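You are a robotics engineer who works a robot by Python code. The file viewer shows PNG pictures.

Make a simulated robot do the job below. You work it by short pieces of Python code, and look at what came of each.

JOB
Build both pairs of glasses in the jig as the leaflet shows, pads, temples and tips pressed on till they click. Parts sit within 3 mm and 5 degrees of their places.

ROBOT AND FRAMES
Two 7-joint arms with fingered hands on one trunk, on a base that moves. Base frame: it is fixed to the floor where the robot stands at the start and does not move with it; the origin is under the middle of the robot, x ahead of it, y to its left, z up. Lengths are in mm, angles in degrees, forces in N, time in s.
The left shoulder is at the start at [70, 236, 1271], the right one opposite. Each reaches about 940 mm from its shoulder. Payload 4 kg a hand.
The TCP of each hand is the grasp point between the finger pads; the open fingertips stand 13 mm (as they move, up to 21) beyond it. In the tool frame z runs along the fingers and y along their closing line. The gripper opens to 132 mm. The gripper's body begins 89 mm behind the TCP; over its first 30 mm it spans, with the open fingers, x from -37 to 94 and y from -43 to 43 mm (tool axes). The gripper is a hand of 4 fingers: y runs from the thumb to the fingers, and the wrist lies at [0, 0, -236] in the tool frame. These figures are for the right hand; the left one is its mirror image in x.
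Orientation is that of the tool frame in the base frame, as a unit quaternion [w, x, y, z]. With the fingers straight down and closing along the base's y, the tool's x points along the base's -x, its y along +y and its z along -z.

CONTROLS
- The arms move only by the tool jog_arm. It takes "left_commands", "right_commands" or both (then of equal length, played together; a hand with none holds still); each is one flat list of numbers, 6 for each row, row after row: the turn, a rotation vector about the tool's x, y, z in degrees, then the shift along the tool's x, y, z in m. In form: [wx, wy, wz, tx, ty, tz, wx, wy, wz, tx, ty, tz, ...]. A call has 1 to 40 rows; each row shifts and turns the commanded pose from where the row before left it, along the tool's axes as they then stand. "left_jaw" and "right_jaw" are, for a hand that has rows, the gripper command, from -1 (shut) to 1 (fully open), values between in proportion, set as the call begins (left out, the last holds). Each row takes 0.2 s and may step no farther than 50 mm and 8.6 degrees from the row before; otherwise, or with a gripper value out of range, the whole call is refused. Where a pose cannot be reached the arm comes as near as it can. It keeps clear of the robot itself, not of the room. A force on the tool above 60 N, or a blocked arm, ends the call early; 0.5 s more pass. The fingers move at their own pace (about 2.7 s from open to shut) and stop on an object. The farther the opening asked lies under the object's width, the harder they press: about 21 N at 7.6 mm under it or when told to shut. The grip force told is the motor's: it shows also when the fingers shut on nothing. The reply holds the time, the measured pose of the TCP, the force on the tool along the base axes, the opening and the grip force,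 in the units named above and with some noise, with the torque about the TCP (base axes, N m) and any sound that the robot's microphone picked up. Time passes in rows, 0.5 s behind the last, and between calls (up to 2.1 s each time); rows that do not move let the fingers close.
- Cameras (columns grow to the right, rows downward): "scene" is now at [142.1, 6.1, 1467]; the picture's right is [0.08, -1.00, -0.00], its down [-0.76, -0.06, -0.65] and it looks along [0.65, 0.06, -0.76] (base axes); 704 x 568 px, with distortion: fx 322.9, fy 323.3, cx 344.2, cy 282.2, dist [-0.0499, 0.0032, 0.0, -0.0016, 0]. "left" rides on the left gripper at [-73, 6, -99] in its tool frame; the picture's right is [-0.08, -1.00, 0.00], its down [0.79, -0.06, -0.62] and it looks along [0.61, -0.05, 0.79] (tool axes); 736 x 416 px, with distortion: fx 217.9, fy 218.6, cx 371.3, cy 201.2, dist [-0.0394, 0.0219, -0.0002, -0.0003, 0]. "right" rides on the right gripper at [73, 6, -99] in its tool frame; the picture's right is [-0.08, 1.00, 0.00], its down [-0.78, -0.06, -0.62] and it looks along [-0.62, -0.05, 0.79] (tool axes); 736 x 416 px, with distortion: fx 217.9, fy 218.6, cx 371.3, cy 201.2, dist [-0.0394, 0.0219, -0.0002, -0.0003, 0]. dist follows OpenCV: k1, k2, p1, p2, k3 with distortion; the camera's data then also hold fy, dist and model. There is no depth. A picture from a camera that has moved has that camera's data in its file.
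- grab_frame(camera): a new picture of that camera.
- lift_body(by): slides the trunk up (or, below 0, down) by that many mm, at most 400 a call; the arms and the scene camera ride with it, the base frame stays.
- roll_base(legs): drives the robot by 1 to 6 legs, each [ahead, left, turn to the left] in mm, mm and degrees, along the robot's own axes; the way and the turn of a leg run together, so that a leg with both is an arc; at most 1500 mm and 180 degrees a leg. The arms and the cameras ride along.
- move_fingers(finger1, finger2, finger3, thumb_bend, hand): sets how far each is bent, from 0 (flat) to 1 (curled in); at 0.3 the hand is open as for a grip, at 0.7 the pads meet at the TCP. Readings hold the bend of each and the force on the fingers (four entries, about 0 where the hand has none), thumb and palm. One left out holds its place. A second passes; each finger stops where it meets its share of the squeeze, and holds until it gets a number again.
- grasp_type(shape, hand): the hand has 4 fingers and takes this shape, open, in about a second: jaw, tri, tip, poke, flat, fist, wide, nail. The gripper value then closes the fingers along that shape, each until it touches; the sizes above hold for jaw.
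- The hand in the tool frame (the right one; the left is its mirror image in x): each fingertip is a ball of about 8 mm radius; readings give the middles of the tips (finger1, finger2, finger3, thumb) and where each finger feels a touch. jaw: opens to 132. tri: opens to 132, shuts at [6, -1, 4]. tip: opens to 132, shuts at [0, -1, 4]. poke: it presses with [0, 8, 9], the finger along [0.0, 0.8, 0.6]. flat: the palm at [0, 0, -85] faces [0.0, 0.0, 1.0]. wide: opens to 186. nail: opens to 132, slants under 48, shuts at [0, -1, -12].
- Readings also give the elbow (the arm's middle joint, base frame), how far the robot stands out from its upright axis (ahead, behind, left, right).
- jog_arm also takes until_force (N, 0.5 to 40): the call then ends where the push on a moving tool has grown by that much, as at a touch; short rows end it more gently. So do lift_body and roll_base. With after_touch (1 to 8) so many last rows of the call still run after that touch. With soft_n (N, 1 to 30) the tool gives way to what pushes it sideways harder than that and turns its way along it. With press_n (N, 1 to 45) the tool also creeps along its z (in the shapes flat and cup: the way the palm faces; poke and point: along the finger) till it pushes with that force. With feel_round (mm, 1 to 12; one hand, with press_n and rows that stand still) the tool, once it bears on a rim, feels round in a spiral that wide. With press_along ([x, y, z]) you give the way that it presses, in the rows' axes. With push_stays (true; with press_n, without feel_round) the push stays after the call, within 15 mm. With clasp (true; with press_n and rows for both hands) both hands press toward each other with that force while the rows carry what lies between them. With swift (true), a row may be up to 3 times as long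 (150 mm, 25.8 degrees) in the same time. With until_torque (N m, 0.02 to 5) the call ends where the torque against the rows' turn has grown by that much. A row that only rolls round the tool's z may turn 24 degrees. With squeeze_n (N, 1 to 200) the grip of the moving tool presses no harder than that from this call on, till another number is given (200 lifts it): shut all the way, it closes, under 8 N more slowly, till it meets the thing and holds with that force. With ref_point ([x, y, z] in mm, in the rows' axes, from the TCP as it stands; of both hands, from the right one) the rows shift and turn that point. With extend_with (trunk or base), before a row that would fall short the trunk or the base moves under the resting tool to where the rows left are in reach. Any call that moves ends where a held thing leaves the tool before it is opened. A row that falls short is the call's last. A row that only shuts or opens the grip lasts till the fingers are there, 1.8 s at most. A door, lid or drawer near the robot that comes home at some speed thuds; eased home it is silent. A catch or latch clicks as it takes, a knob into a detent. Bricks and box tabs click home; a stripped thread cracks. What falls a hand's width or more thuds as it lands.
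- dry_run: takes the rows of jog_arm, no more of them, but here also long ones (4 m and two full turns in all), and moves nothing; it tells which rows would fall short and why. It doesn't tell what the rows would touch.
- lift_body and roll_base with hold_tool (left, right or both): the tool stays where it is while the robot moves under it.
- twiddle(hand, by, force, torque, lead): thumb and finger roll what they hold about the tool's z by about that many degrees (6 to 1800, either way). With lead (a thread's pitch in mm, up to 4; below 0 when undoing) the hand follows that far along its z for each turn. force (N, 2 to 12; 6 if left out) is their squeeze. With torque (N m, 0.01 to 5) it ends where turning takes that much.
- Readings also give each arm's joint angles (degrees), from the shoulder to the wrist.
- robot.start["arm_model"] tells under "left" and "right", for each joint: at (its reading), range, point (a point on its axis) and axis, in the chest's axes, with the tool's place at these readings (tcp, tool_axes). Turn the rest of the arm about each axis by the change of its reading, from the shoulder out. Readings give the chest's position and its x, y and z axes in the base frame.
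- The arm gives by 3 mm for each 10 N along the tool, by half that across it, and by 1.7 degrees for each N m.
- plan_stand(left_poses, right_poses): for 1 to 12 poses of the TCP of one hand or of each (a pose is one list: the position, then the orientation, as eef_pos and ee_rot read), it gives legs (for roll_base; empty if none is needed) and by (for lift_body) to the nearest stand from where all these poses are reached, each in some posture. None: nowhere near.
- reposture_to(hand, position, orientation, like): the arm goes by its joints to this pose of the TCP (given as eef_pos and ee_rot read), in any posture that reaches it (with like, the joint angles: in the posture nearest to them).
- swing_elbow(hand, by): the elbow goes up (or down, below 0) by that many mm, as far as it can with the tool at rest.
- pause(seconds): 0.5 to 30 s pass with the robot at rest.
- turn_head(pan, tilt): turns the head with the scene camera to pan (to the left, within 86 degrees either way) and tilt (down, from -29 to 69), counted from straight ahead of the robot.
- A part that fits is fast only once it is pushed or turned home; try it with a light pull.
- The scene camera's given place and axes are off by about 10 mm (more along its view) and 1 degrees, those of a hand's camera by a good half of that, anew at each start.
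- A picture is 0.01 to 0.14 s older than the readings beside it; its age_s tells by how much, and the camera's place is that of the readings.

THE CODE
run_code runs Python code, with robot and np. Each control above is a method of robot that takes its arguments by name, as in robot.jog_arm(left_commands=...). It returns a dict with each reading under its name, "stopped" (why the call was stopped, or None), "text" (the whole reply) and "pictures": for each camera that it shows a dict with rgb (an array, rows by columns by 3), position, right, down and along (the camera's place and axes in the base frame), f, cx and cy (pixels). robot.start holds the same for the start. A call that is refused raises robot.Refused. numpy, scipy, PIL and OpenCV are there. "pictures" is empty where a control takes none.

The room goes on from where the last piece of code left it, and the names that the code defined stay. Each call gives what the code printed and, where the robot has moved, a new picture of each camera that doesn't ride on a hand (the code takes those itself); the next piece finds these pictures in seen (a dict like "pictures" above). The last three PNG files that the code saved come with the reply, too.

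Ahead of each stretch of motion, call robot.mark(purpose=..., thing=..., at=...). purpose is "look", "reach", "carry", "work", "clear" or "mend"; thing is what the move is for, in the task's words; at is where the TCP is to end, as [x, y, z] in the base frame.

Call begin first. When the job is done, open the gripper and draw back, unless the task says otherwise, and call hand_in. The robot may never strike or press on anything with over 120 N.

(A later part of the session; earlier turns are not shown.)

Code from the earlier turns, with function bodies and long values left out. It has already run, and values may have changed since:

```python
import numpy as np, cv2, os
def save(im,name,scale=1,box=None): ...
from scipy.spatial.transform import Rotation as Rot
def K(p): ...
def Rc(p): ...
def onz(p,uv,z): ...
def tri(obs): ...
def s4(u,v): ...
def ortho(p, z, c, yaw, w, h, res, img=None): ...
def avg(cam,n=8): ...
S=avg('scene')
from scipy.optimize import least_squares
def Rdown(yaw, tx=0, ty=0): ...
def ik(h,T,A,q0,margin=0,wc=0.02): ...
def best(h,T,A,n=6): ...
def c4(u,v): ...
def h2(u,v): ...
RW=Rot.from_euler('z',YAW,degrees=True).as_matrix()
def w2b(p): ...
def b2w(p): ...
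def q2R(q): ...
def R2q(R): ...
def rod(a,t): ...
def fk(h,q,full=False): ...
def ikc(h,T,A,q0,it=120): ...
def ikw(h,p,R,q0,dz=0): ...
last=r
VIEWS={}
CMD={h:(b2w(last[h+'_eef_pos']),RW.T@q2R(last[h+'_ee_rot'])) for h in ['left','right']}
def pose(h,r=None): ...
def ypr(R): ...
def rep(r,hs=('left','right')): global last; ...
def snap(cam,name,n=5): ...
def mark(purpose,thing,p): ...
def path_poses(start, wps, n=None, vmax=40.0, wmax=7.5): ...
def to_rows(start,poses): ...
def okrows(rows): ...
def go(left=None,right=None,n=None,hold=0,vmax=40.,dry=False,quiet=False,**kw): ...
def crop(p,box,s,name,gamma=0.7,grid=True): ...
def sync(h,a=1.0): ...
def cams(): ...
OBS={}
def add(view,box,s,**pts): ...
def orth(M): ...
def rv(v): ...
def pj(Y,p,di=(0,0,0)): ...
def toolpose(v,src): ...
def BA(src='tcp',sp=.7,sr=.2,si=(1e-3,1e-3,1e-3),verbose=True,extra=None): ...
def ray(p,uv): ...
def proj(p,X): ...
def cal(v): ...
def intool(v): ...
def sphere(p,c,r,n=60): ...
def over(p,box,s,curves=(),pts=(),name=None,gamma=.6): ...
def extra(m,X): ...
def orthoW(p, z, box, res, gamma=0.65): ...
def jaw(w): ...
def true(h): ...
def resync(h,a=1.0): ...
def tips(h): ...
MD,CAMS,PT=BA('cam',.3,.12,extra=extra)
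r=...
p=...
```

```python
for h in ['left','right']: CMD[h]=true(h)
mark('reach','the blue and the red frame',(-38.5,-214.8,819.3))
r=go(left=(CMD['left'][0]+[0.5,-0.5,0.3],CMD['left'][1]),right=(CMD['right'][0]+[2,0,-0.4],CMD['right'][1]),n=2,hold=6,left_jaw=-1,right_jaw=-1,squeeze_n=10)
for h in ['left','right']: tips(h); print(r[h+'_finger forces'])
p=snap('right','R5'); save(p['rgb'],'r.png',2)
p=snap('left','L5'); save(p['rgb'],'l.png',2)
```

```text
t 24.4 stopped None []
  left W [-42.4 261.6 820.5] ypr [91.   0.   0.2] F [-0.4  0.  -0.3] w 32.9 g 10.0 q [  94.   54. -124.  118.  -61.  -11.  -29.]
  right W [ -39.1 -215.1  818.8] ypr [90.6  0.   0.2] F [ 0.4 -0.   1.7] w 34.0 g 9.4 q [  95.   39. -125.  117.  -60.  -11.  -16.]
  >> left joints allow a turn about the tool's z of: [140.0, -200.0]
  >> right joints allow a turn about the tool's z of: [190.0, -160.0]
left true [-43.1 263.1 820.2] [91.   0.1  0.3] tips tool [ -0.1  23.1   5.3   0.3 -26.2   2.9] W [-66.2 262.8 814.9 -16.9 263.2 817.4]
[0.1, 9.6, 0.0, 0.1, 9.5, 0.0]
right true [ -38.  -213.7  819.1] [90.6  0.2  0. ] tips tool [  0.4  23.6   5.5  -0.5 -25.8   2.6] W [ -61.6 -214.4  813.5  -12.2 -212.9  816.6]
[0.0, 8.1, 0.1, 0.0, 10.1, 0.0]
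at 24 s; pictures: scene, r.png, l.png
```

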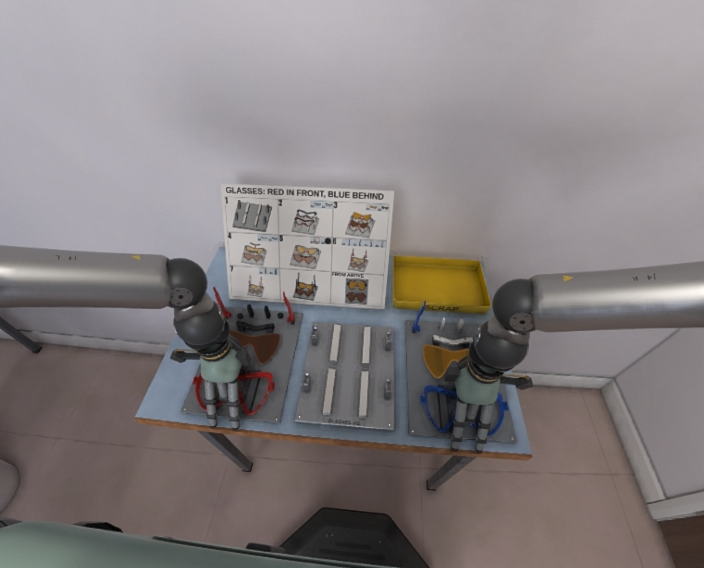

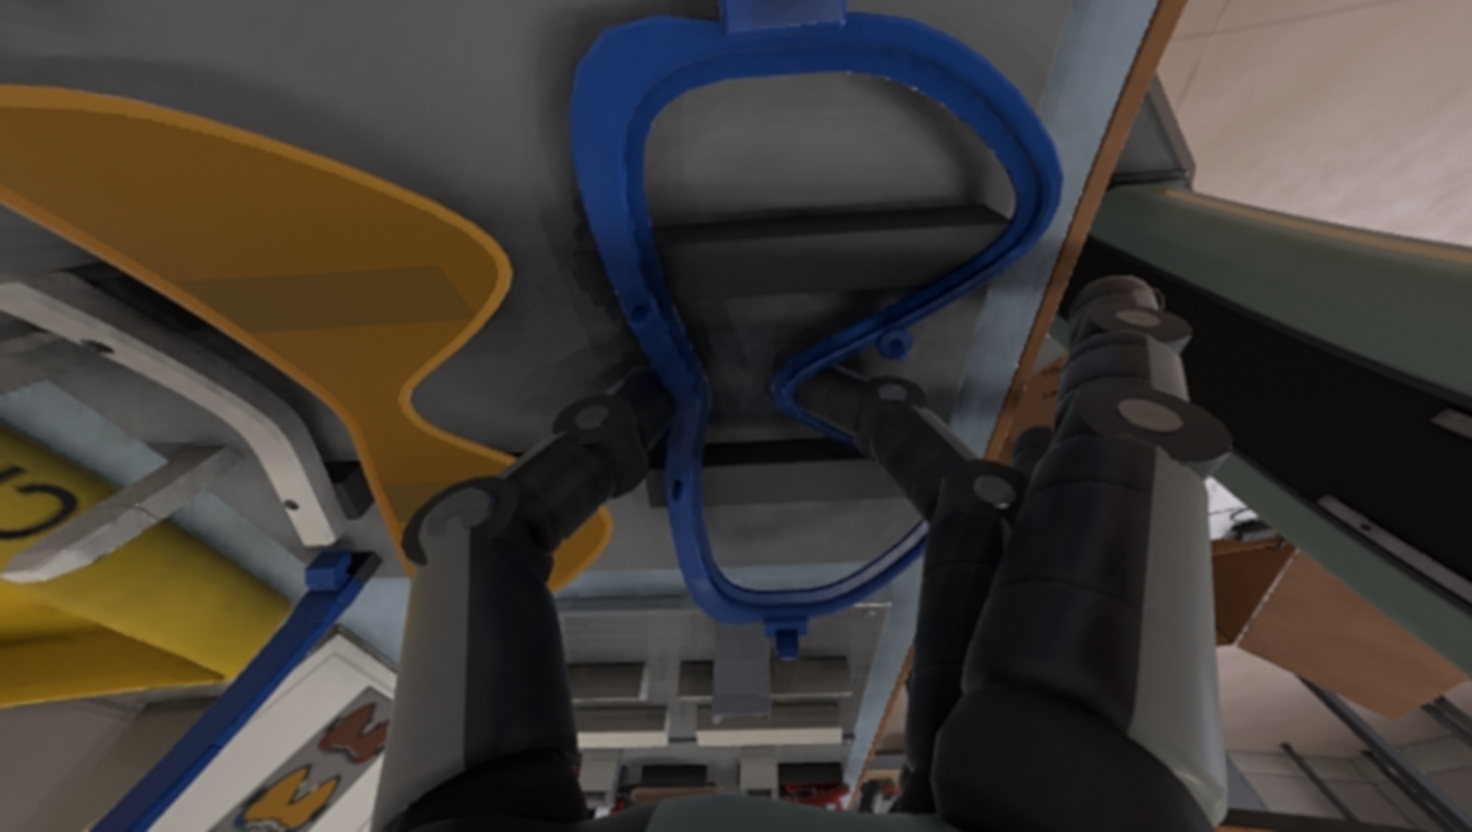

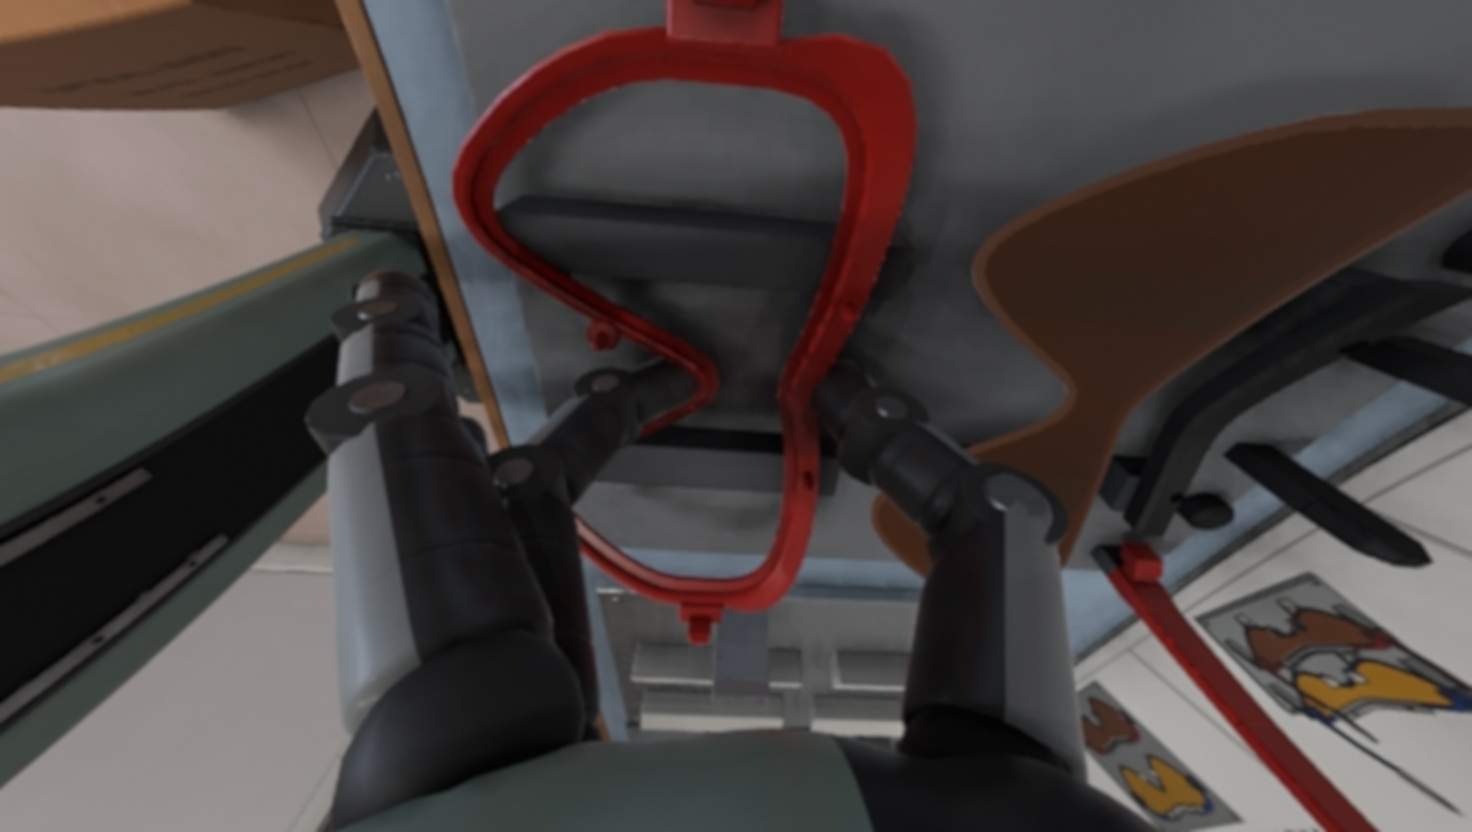

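```python
print(last['right_fingertips'],last['left_fingertips'])
def T3(*a): return tri([(cal(v) if VIEWS[v]['cam']!='scene' else VIEWS[v],np.array(uv,float)) for v,uv in a])
print('blue temple L top',T3(('R0',(315+767/6-.5,55+1436/6-.5)),('R1',h2(675,760)),('R2b',h2(229,760))))
print('blue temple R top',T3(('R0',(315+97/6-.5,55+1372/6-.5)),('R1',h2(340,691))))
print('red temple R top',T3(('R0',h2(1254,624)),('L2b',h2(1349,670))))
print('leaflet BR',T3(('R0',(315+818/6-.5,55+1218/6-.5)),('R1',h2(722,622)),('L1',h2(1368,280))))
print('leaflet TR',T3(('S2b',(394,190))) if False else '')
save(VIEWS['S2b']['rgb'],'a.png',7,(210,175,410,335))
S0w=dict(S);S0w['position']=b2w(S['position'])
for k in ['right','down','along']: S0w[k]=RW.T@S[k]
S0w['cam']='scene';VIEWS['S0']=S0w
print('TR',T3(('S0',s4(876,167)),('S2b',(394,190))),'BR',T3(('S0',s4(770,564)),('S2b',(385,309))),'TL',T3(('S0',s4(380,68)),('S2b',(220.5,183.5))))
```

```text
[[23.3, 89.7, -1.6], [0.4, 23.6, 5.5], [-22.9, 89.3, -1.9], [-0.5, -25.8, 2.6]] [[-22.1, 88.9, -1.9], [-0.1, 23.1, 5.3], [23.3, 88.8, -1.8], [0.3, -26.2, 2.9]]
blue temple L top (array([ 133.6, -132. ,  927.7]), [array([ 0.1, -0. ]), array([-0.5,  0.8]), array([ 1.5, -1.3])])
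blue temple R top (array([ 133.9, -296. ,  928.2]), [array([-0.4,  0. ]), array([0.8, 0.1])])
red temple R top (array([132.3, 183.8, 927.2]), [array([0.2, 0.3]), array([-1.1, -0.7])])
leaflet BR (array([197.5, -53.3, 802.4]), [array([-0., -0.]), array([-0. ,  0.1]), array([-0.1, -0. ])])
leaflet TR 
TR (array([ 355.5,  -72.9, 1034.5]), [array([-0.5,  0.7]), array([ 0.4, -0.9])]) BR (array([188.4, -76.2, 788.7]), [array([-1. ,  0.8]), array([ 0.9, -1.2])]) TL (array([ 360.1,  352.6, 1028.3]), [array([-0.7,  0.7]), array([ 0.7, -1.1])])
at 24 s; pictures: a.png
```

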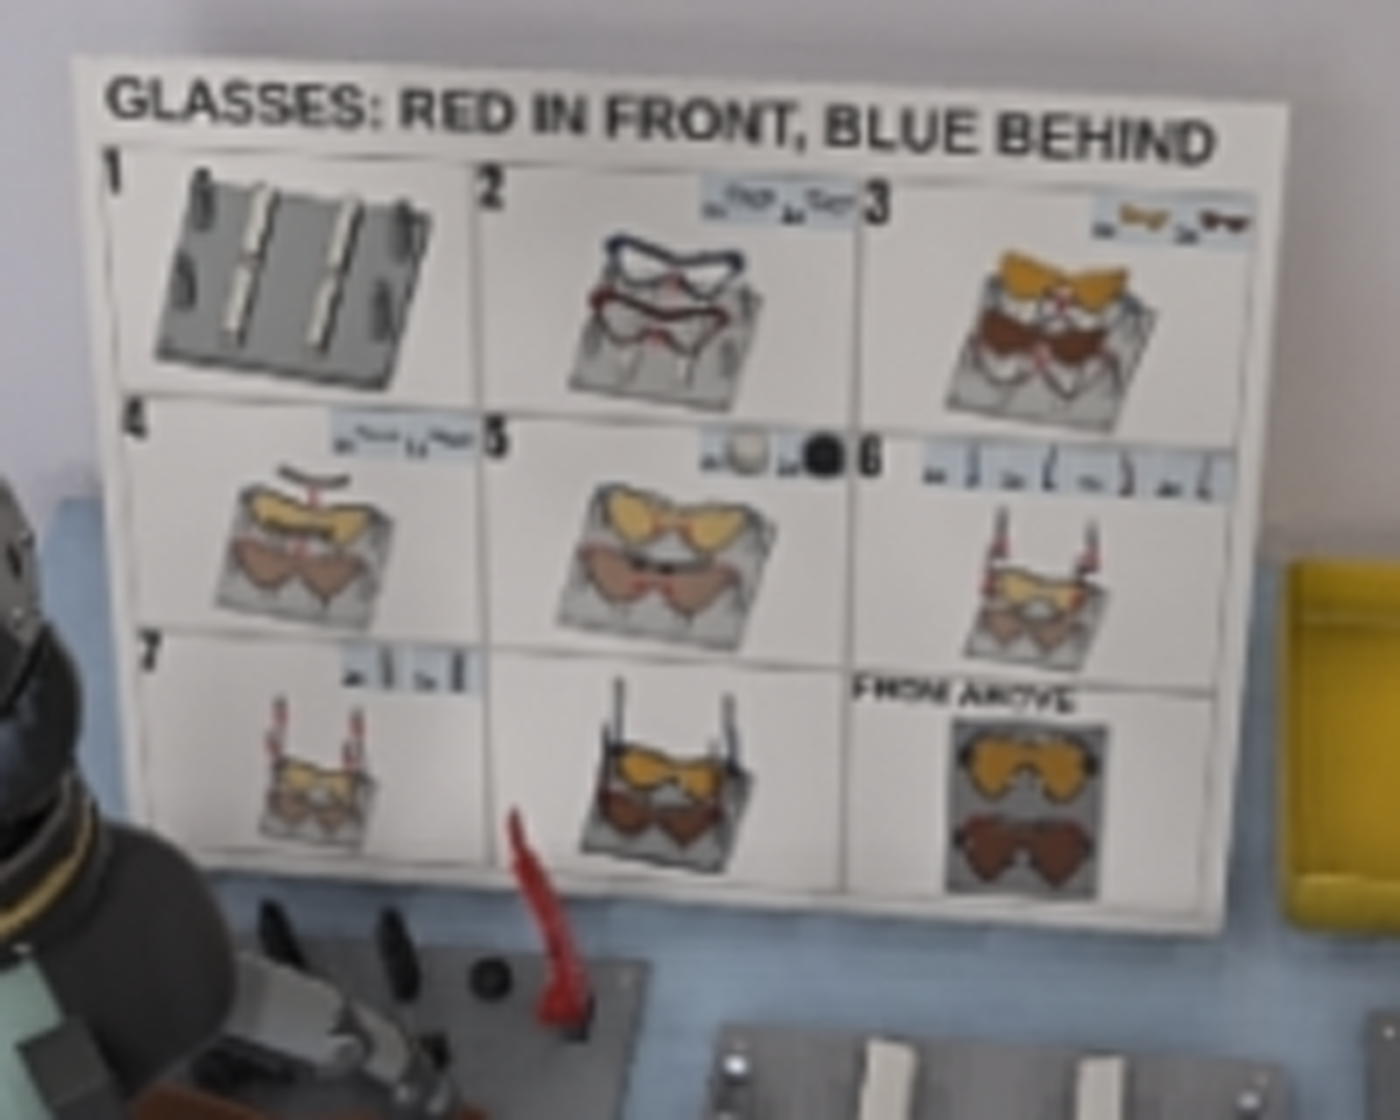

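```python
for h in ['left','right']: CMD[h]=true(h)
pr,pl=CMD['right'][0],CMD['left'][0]
mark('carry','the blue frame (the red one follows)',(25,-75,885))
r=go(left=[(pl+[0,0,25],Rdown(91)),((-38,250,882),Rdown(90.5))],right=[(pr+[0,0,35],Rdown(90.5)),((-25,-185,880),Rdown(90.4)),((25,-75,885),Rdown(90.3))],vmax=28,hold=2)
for h in ['left','right']: tips(h)
p=snap('right','R6'); save(p['rgb'],'r.png',2)
p=snap('left','L6'); save(p['rgb'],'l.png',2)
```

```text
t 27.8 stopped None []
  left W [-38.4 248.6 882.7] ypr [90.6 -0.7 -0. ] F [-0.2  0.9 -0.3] w 32.8 g 9.8 q [ 102.   53. -120.  122.  -69.   -5.  -23.]
  right W [ 22.3 -79.5 884.5] ypr [90.4 -0.5 -0.1] F [ 0.2 -0.7  0.9] w 33.8 g 9.8 q [  99.   17. -115.  102.  -66.    4.   -6.]
  >> left joints allow a turn about the tool's z of: [150.0, -190.0]
  >> right joints allow a turn about the tool's z of: [180.0, -180.0]
left true [-37.5 249.4 880.5] [90.5 -0.5 -0.2] tips tool [ -0.1  23.1   5.3   0.3 -26.2   2.9] W [-60.6 249.3 875.4 -11.3 249.3 877.4]
right true [ 23.6 -78.2 882.8] [90.6 -0.5  0.1] tips tool [  0.4  23.6   5.5  -0.5 -25.8   2.6] W [ -0.1 -78.8 877.5  49.3 -77.4 879.9]
at 28 s; pictures: scene, r.png, l.png
```

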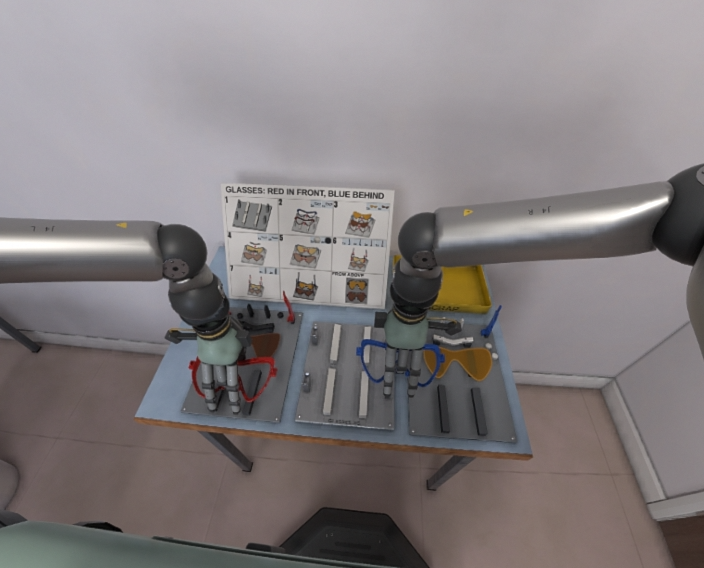

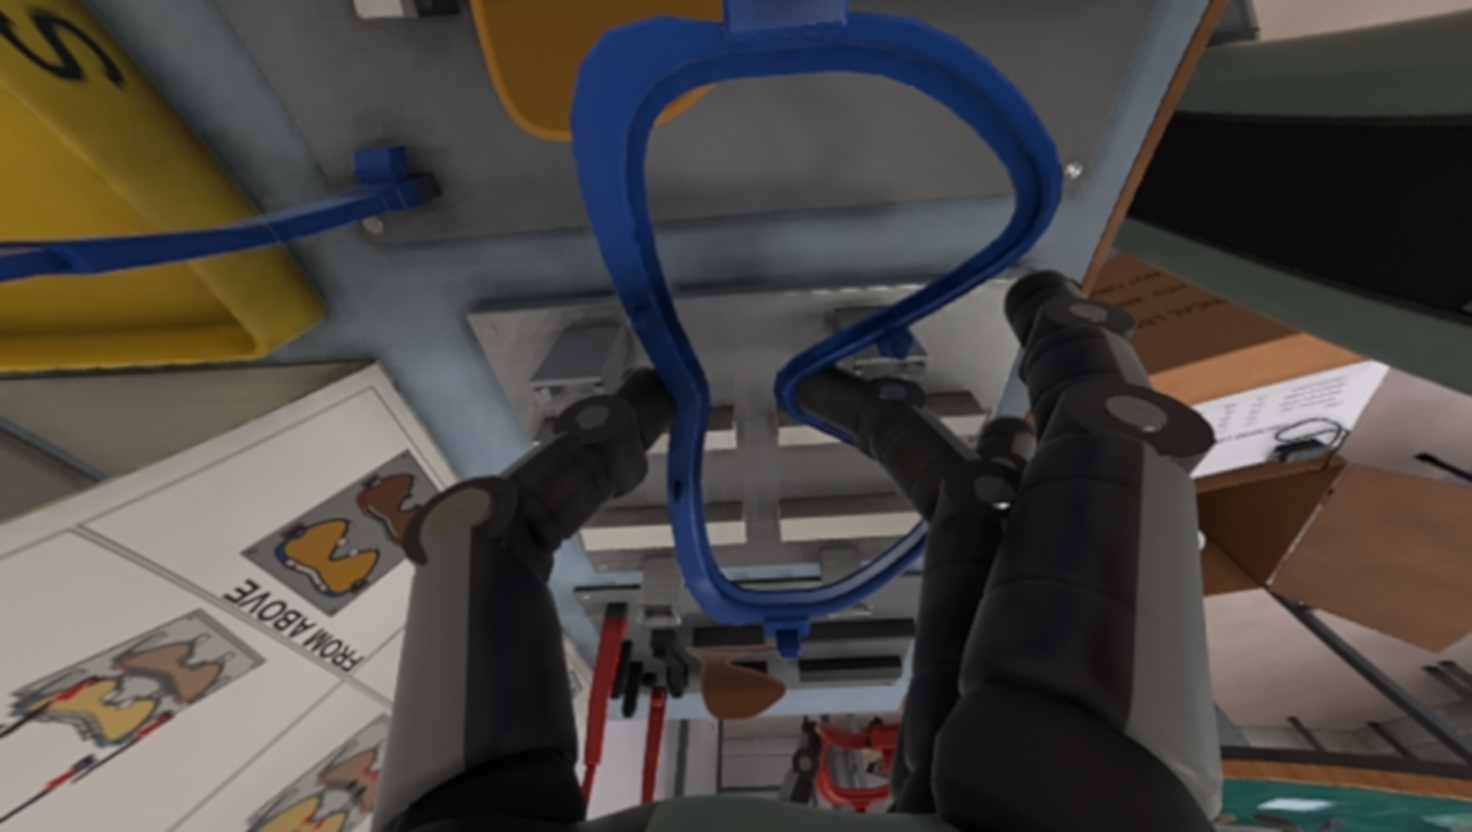

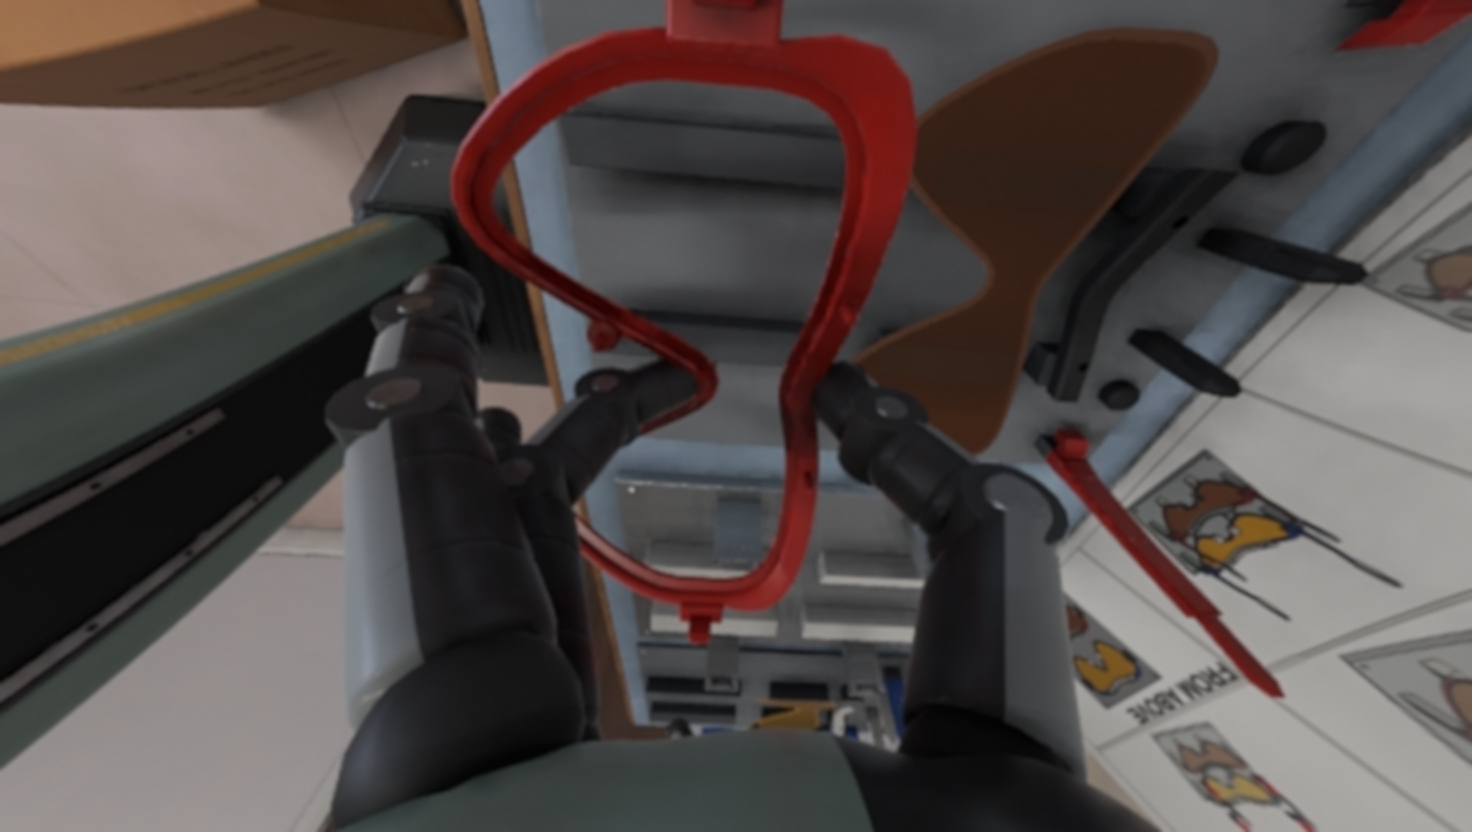

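```python
print(last['right_fingertips'],last['left_fingertips'])
crop(VIEWS['R6'],(225,135,505,335),5.5,'a.png',0.6)
save(np.hstack([crop(VIEWS['R6'],(255,150,325,220),10,None,0.7),crop(VIEWS['R6'],(295,260,365,330),10,None,0.7)]),'b.png')
crop(VIEWS['L6'],(300,225,480,360),8,'c.png',0.7)
```

```text
[[22.7, 78.4, 3.7], [0.4, 23.6, 5.5], [-22.4, 82.6, 2.2], [-0.5, -25.8, 2.6]] [[-22.4, 81.3, 3.2], [-0.1, 23.1, 5.3], [23.4, 81.2, 2.9], [0.3, -26.2, 2.9]]
at 28 s; pictures: a.png, b.png, c.png
```

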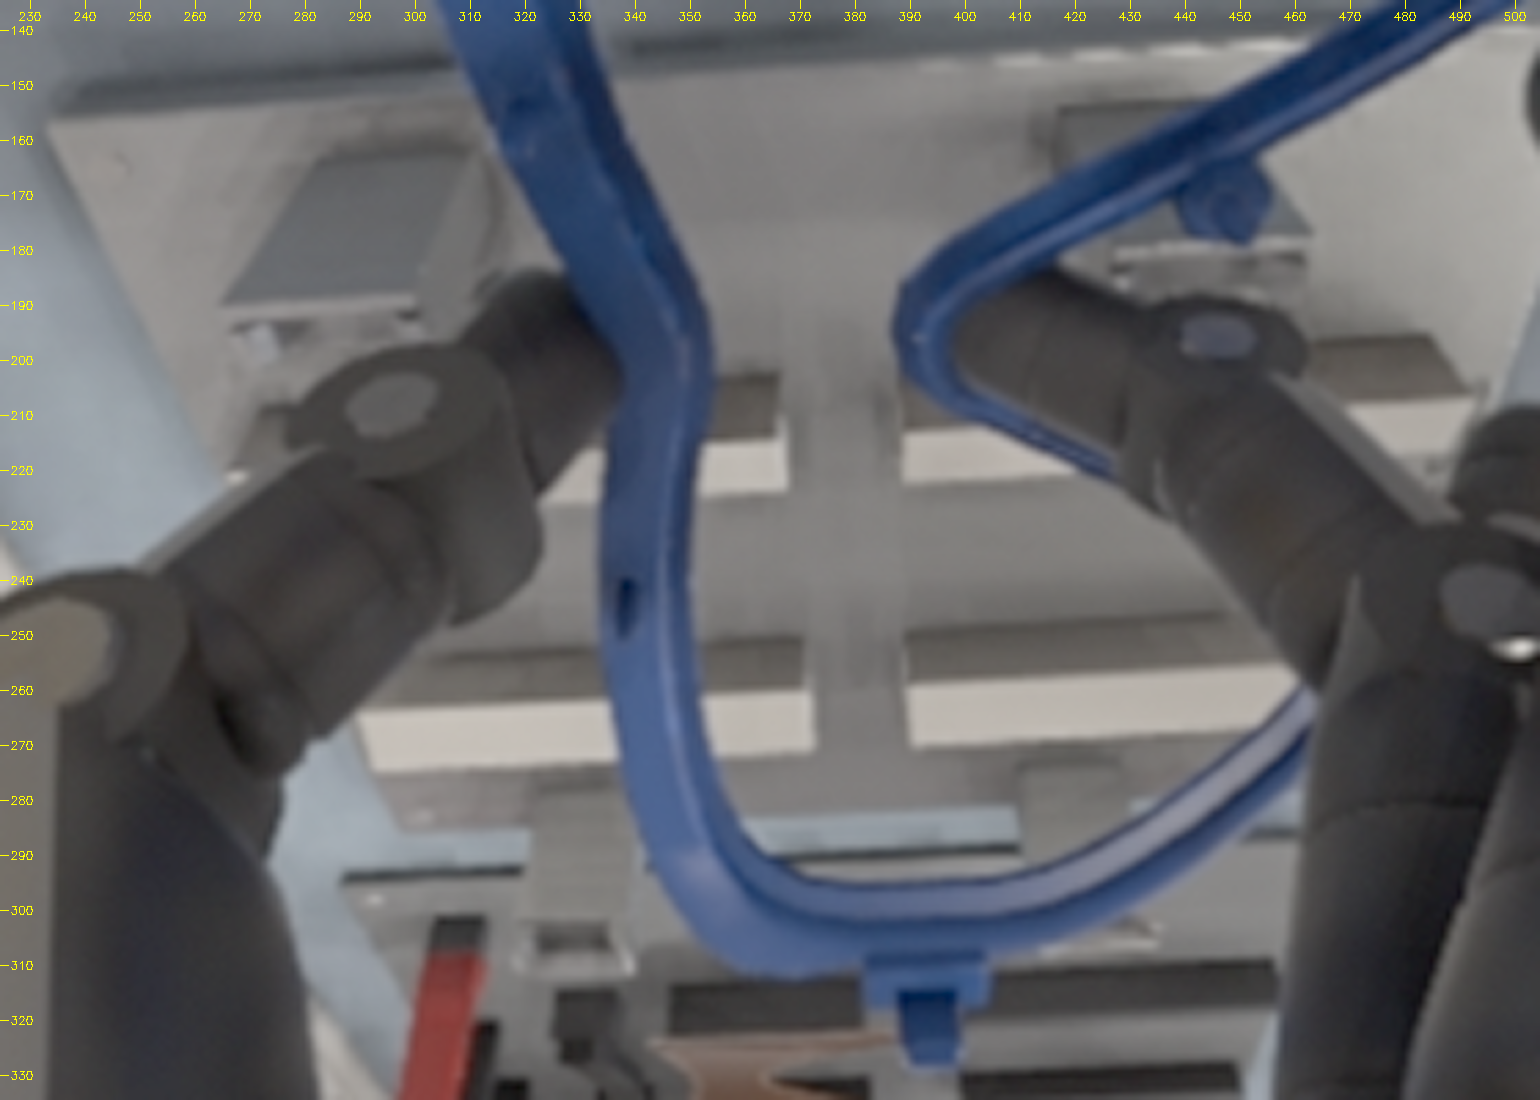

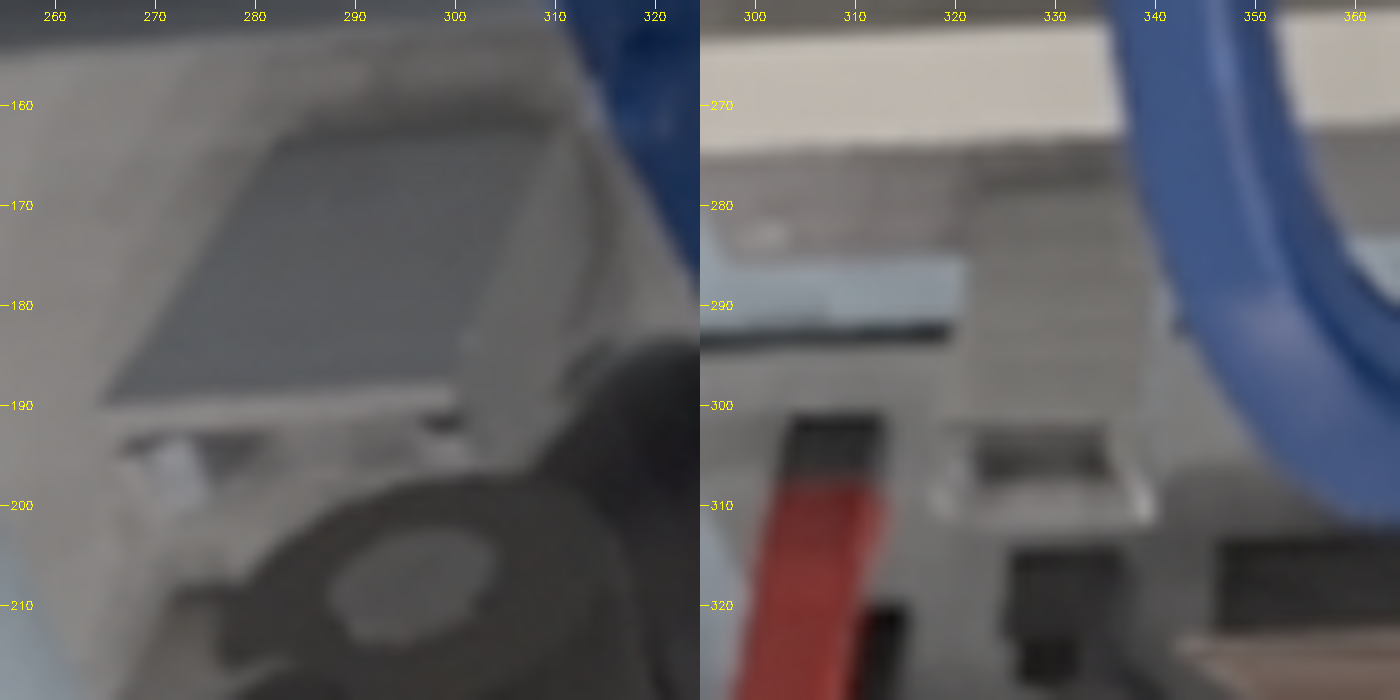

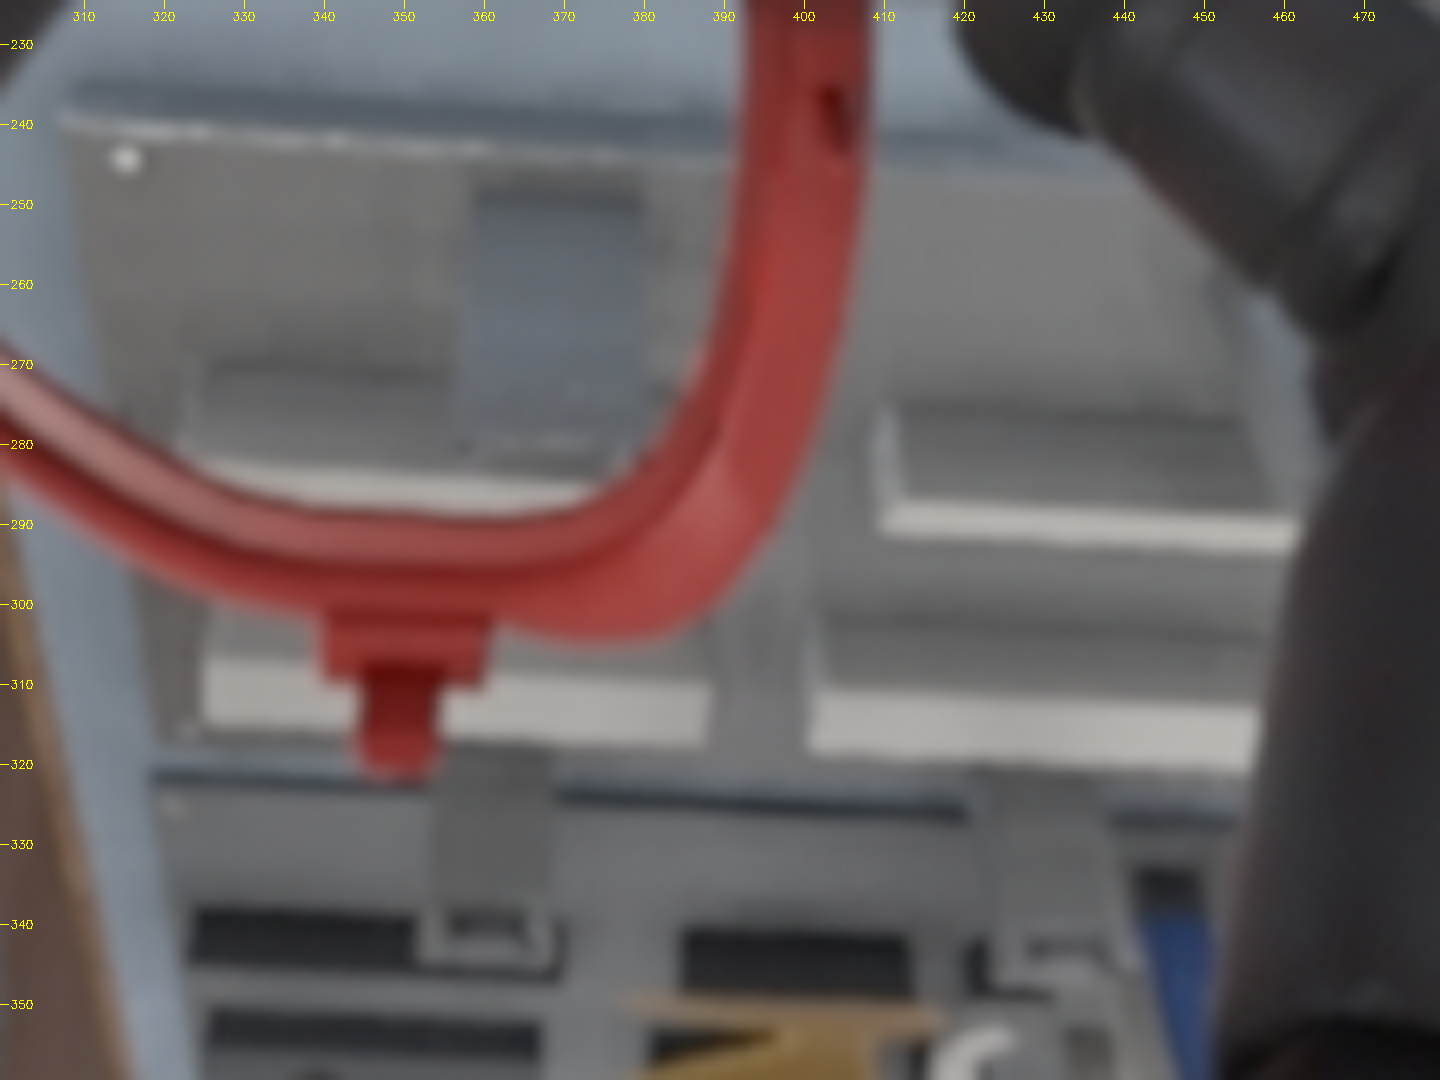

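```python
save(np.vstack([np.hstack([crop(VIEWS[v],b,6,None,0.6) for v,b in vb]) for vb in [[('R4',(310,0,430,40)),('R6',(335,0,455,40))],[('L4',(320,0,440,40)),('L6',(305,0,425,40))]]]),'a.png')
crop(VIEWS['L6'],(270,130,470,335),6,'b.png',0.6)
```

```text
at 28 s; pictures: a.png, b.png
```

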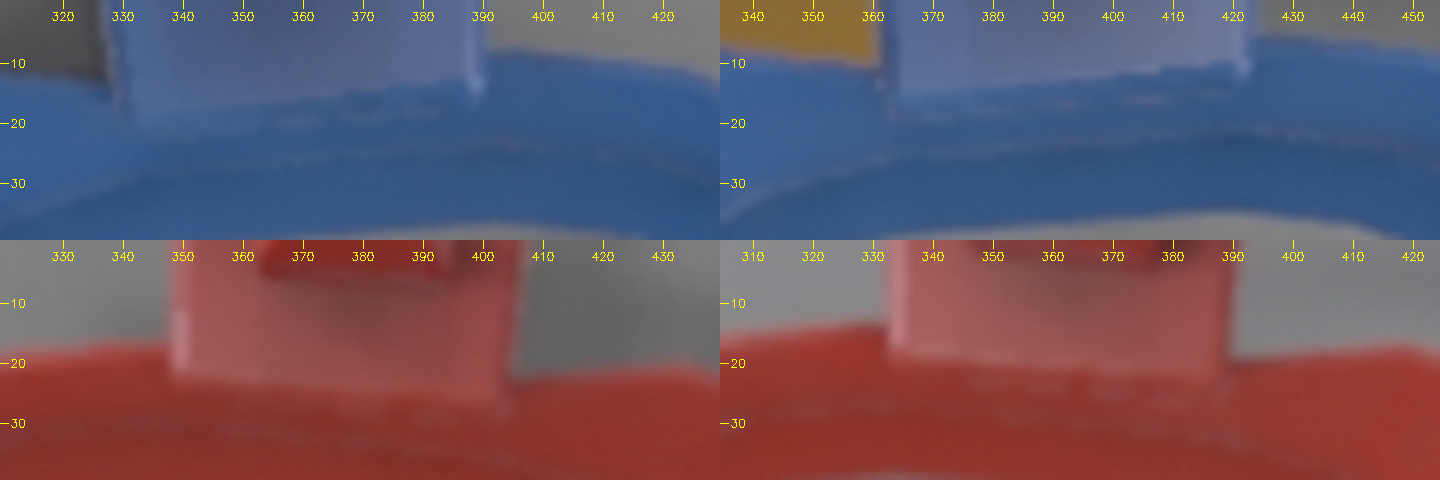

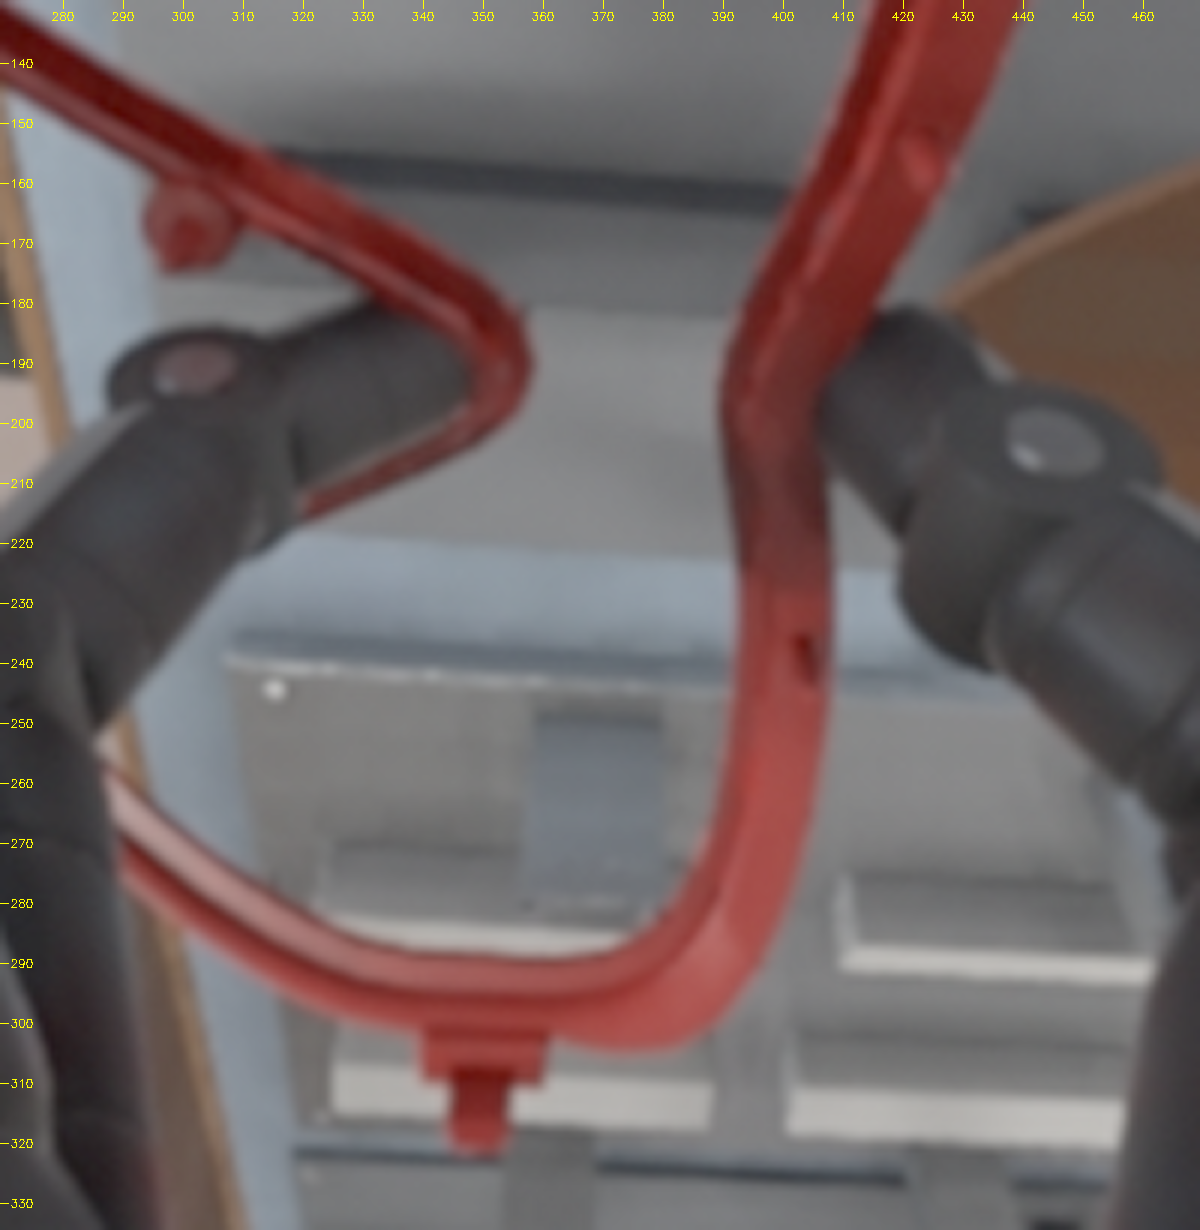

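```python
add('R4',(250,130),6,bpR=(1094,256),bhR=(320,165),bhL=(464,688),beLr=(734,1124),beLf=(866,1121),btL=(801,1180),jFR=(1101,1061))
add('R4',(310,0),6,beRri=(120,118),beRfi=(483,85))
add('R4',(0,0),2,wbR=(91,348),wbL=(287,507))
add('L4',(265,130),6,rpL=(265,243),rhL=(1005,160),rhR=(872,664),reRf=(484,1081),reRr=(606,1087),rtR=(541,1145),jFL=(253,1019))
add('L4',(320,-40),6,reLfi=(172,378),reLri=(509,403))
add('R3',(290,0),5,beRri=(318,90),beRfi=(528,68)); add('L3',(250,0),5,reLfi=(504,110),reLri=(707,124))
add('R2b',(260,20),6,beRri=(352,498),beRfi=(521,487))
add('L1',(250,5),7,reLri=(218,232),reLfi=(143,340))
add('R6',(225,135),5.5,jRR=(119,165),jRL=(424,817),rRR=(375,899),RLri=(357,712),RLro=(374,773),RLfi=(811,691),RLfo=(814,750),FLri=(906,684),FLro=(911,746),RRfo=(787,436),RRfi=(788,490),FRro=(903,432),FRri=(902,485),FRfo=(1475,394))
add('R6',(0,0),2,bFL=(1073.5,170.5),bRL=(372.5,225.5))
add('R6',(255,150),10,kRRr=(98,405),kRRf=(458,382)); add('R6',(225,260),10,kRLr=(930,522),kRLf=(1158,520))
add('L6',(300,225),8,jFL=(126,159),jFR=(188,729),bFL=(172,803),FRfi=(203,657),FRfo=(203,724),FRri=(711,681),FRro=(707,749),RRfi=(811,689),RRfo=(808,753),RLfo=(884,503),RLfi=(880,533),kFRf=(417,965),kFRr=(556,968))
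add('L1',(390,50),6,kRLf=(893,500),kRLr=(1072,381))
add('R2b',(260,255),8,kRLr=(262,850),kRLf=(388,846),kFLr=(797,829),kFLf=(925,826))
add('R3',(260,262),6,kRLr=(214,692),kRLf=(332,688),kFLr=(678,686),kFLf=(786,684))
add('R6',(225,135),5.5,kFRf=(1312,233))
for k in [('R0','bRR'),('R2b','bRR')]: OBS.pop(k,None)
MD,CAMS,PT=BA('cam',.6,.15,extra=extra)
for n in PT: print(n,PT[n],end='; ')
```

```text
cam cost 269.7
  right [ 0.41  2.01  3.18 -0.25 -0.13  0.17  0.   -0.   -0.  ] +- [0.51 0.59 0.66 0.12 0.13 0.12 0.   0.   0.  ]
  left [-1.33  1.6  -2.26 -0.38  0.14  0.13  0.    0.   -0.  ] +- [0.54 0.61 0.68 0.11 0.12 0.11 0.   0.   0.  ]
  L0 [ 0.33  0.51  0.46  0.07  0.04 -0.06] rms 0.3 []
  L1 [-0.19 -0.76 -0.03  0.04 -0.17 -0.  ] rms 0.46 [('bRL', array([1.2, 0. ])), ('kRLr', array([ 1.8, -0.1])), ('reLfi', array([0. , 1.6]))]
  L2b [ 0.55 -0.21 -0.62 -0.02 -0.   -0.02] rms 0.33 [('FLri', array([-1.1,  0. ]))]
  L3 [ 0.16  0.45 -0.12 -0.01 -0.04 -0.04] rms 0.3 [('FLri', array([-0.9, -0.4]))]
  L4 [-0.14  0.16 -0.21 -0.02  0.03  0.12] rms 0.13 []
  L6 [-0.43 -0.16  0.64 -0.02  0.   -0.  ] rms 0.45 [('RLfo', array([1.5, 0.4]))]
  R0 [ 0.42  0.35 -0.62 -0.06  0.06 -0.1 ] rms 0.37 [('FRfo', array([-1.2,  0.3]))]
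  R1 [ 0.24 -0.63  0.18  0.16 -0.11 -0.1 ] rms 0.26 []
  R2b [ 0.12  0.69  0.8  -0.17 -0.03 -0.03] rms 0.37 [('FRri', array([ 1.2, -0.3])), ('FRro', array([-0.9,  0.1])), ('beRri', array([1. , 0.2])), ('wbL', array([-1.1, -0. ]))]
  R3 [-0.4   0.17 -0.2  -0.1   0.06  0.07] rms 0.43 [('FRfi', array([-1. , -0.4])), ('FRri', array([ 1.4, -0.1])), ('kRLr', array([ 1., -0.]))]
  R4 [-0.23 -0.53 -0.76 -0.04 -0.09  0.06] rms 0.15 []
  R6 [-0.41 -0.11  0.48  0.2   0.13  0.11] rms 0.31 []
FLfi [-90.2  53.1 823.4]; FLfo [-89.5  69.2 827.4]; FLri [  7.1  53.9 823.4]; FLro [  6.2  70.  827.3]; FRfi [-89.4  -4.3 823. ]; FRfo [-89.  -20.  827.4]; FRri [  7.2  -2.8 823.1]; FRro [  7.3 -19.  827.2]; RLfi [ 26.8  53.8 823.7]; RLfo [ 26.8  69.2 827.9]; RLri [123.6  54.  824.1]; RLro [123.6  70.  828.3]; RRfi [ 26.8  -3.4 823. ]; RRfo [ 27.3 -19.6 827.3]; bFL [-104.9 -115.   803.4]; bFR [-104.3 -314.1  802.3]; bRL [ 160.  -113.3  804.8]; beLf [ -54.3 -129.   843.4]; beLr [ -38.8 -128.7  843.3]; beRf [ -54.1 -302.2  836.6]; beRfi [ -53.7 -292.4  842.1]; beRr [ -38.  -302.7  839.7]; beRri [ -37.9 -292.3  841.9]; bhL [ -13.5 -184.1  821.9]; bhR [ -13.5 -244.6  822. ]; bnose [ -51.3 -215.   815.3]; bnotch [ -14.8 -213.7  815.2]; bpL [ -75.8 -198.5  820.8]; bpR [ -75.6 -231.   818.9]; btL [ -46.4 -131.4  850.9]; jFL [-98.  117.7 807.9]; jFR [-96.8 -68.1 807.7]; jRL [129.6 118.9 808.4]; jRR [131.1 -67.2 807.7]; kFLf [-46.2 112.3 851.4]; kFLr [-19.9 103.8 853.6]; kFRf [-43.9 -68.7 850.4]; kRLf [ 70.3 117.3 850.7]; kRLr [ 98.1 115.9 850.9]; rFL [-106.6  362.6  807.9]; rFR [-106.3  164.5  803.7]; reLf [-59.5 350.7 841. ]; reLfi [-59.3 340.1 844.6]; reLr [-44.8 351.1 837.7]; reLri [-43.6 340.8 840.8]; reRf [-56.5 174.8 843.5]; reRr [-41.4 176.1 843.9]; rhL [-18.8 293.5 823.3]; rhR [-17.4 233.3 823.2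]; rnose [-56.1 263.4 817.6]; rnotch [-19.9 262.4 817.6]; rpL [-80.  278.7 821.5]; rpR [-79.2 245.6 822. ]; rtR [-49.2 179.1 852.4]; wbL [ 109.2 -184.3  824.1]; wbR [ 111.3 -243.6  822.8];
at 28 s; pictures: none, as the robot has not moved
```

```python
FM=dict(pL=(-29.3,16.4,-22),pR=(-29.3,-16.4,-22),hL=(32.7,30.2,-20.3),hR=(32.7,-30.2,-20.3),eLr=(7.8,87,0),eLf=(-7.8,87,0),eRr=(7.8,-87,0),eRf=(-7.8,-87,0),
        eLri=(7.8,77.2,0),eLfi=(-7.8,77.2,0),eRri=(7.8,-77.2,0),eRfi=(-7.8,-77.2,0),tL=(0,84,8.7),tR=(0,-84,8.7))
def px(box,s,**pts): return {n:np.array([box[0]+x/s-.5,box[1]+y/s-.5]) for n,(x,y) in pts.items()}
def pnp(p,model,obs,t0,R0,sp=5,sr=3,show=True):
    ns=list(obs);M=np.array([model[n] for n in ns],float);uv=np.array([obs[n] for n in ns])
    sp=np.ones(3)*sp;sr=np.ones(3)*sr
    f=lambda x:np.r_[((proj(p,t0+x[:3]+M@(rv(x[3:])@R0).T)-uv)/.6).ravel(),x[:3]/sp,x[3:]/sr]
    s=least_squares(f,np.zeros(6),loss='soft_l1');x=s.x
    if show: print('res',dict(zip(ns,np.round(s.fun[:-6].reshape(-1,2)*.6,1).tolist())),'sd',np.round(np.sqrt(np.diag(np.linalg.inv(s.jac.T@s.jac))),2).tolist())
    return t0+x[:3],rv(x[3:])@R0
def eul(R): return Rot.from_matrix(R).as_euler('xyz',degrees=True)
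ob=px((225,135),5.5,pR=(1227,207),hR=(520,113),hL=(627,608),eLr=(865,1009),eLf=(991,1006),tL=(929,1062));ob.update(px((335,0),6,eRri=(165,105),eRfi=(532,70)))
orr=px((270,130),6,pL=(187,236),hL=(925,155),hR=(802,660),eRf=(420,1081),eRr=(545,1087),tR=(477,1148));orr.update(px((305,0),6,eLfi=(168,116),eLri=(508,142)))
R90=Rdown(90)
INH={}
for h,v,o in [('right','R6',ob),('left','L6',orr)]:
    t,R=pnp(intool(v),FM,o,R90.T@np.array([-13,0,24.]),R90.T)
    INH[h]=(t,R);print(h,'offset in W axes',R90@t,'rot',eul(R90@R))
def place(h,t,R):
    ti,Ri=INH[h];Rt=R@Ri.T;return np.array(t,float)-Rt@ti,Rt
RJ=rv([0,0,.27])
for h,t in [('right',(84.2,25.5,853)),('left',(-31.3,25,853))]:
    a,b=place(h,t,RJ);print(h,a,ypr(b))
```

```text
res {'pR': [0.3, 0.1], 'hR': [-0.3, 0.3], 'hL': [-0.1, -1.0], 'eLr': [0.3, -0.1], 'eLf': [-0.8, -0.4], 'tL': [0.6, 0.9], 'eRri': [0.3, -0.6], 'eRfi': [-0.3, 0.5]} sd [0.12, 0.15, 0.34, 0.44, 0.29, 0.11]
right offset in W axes [-13.3   0.1  23.8] rot [ 0.8 -0.3 -0.8]
res {'pL': [-0.7, -0.1], 'hL': [1.1, -1.1], 'hR': [0.6, -0.0], 'eRf': [-0.3, 0.2], 'eRr': [0.0, 0.1], 'tR': [-0.1, -0.1], 'eLfi': [0.1, -0.2], 'eLri': [-0.2, 1.2]} sd [0.13, 0.13, 0.42, 0.53, 0.33, 0.1]
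left offset in W axes [-11.5  -0.2  24.3] rot [-0.1  0.2 -0.1]
right [ 97.3  25.3 829.2] [91.  -0.3  0.8]
left [-19.7  25.3 828.7] [90.3  0.2 -0.1]
at 28 s; pictures: none, as the robot has not moved
```

```python
CMD['right']=true('right')
tp,tR=place('right',(84.2,25.5,850.3),RJ)
mark('carry','the blue frame',tp)
r=go(right=[((80,10,882),tR),(tp+[0,0,42],tR),(tp+[0,0,18],tR)],vmax=24,hold=2)
tips('right');print(tp+[0,0,18],ypr(tR))
p=snap('right','R7'); save(p['rgb'],'r.png',2)
def jigcurves():
    C=[]
    for X in [84.2,-31.3]:
        for s in [1,-1]:
            c=np.array([[13.9,80,0],[13.9,92,0],[-13.9,92,0],[-13.9,80,0]])*[1,s,1];C.append(c@RJ.T+[X,25.2+(X-16.5)*.0047,851])
    for a in ['FL','FR','RL','RR']:
        k=[a+x for x in ['fi','fo','ro','ri','fi']]
        if all(n in PT for n in k): C.append(np.array([PT[n] for n in k]))
    return C
over(cal('R7'),np.array((290,200,480,345)),7,jigcurves(),[PT[n] for n in ['jRL','jFL']],'a.png')
```

```text
t 30.2 stopped None []
  right W [ 99.6  24.9 846.9] ypr [91.   0.   0.6] F [-0.6 -0.1 -0.4] w 33.8 g 9.9 q [  92.   -4. -118.   68.  -65.   12.  -16.]
  >> right joints allow a turn about the tool's z of: [200.0, -170.0]
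right true [ 98.9  26.1 845.6] [91.1  0.1  0.7] tips tool [  0.4  23.6   5.5  -0.5 -25.8   2.6] W [ 75.4  25.2 840.1 124.7  27.  843. ]
[ 97.3  25.3 844.5] [91.  -0.3  0.8]
at 30 s; pictures: scene, r.png, a.png
```

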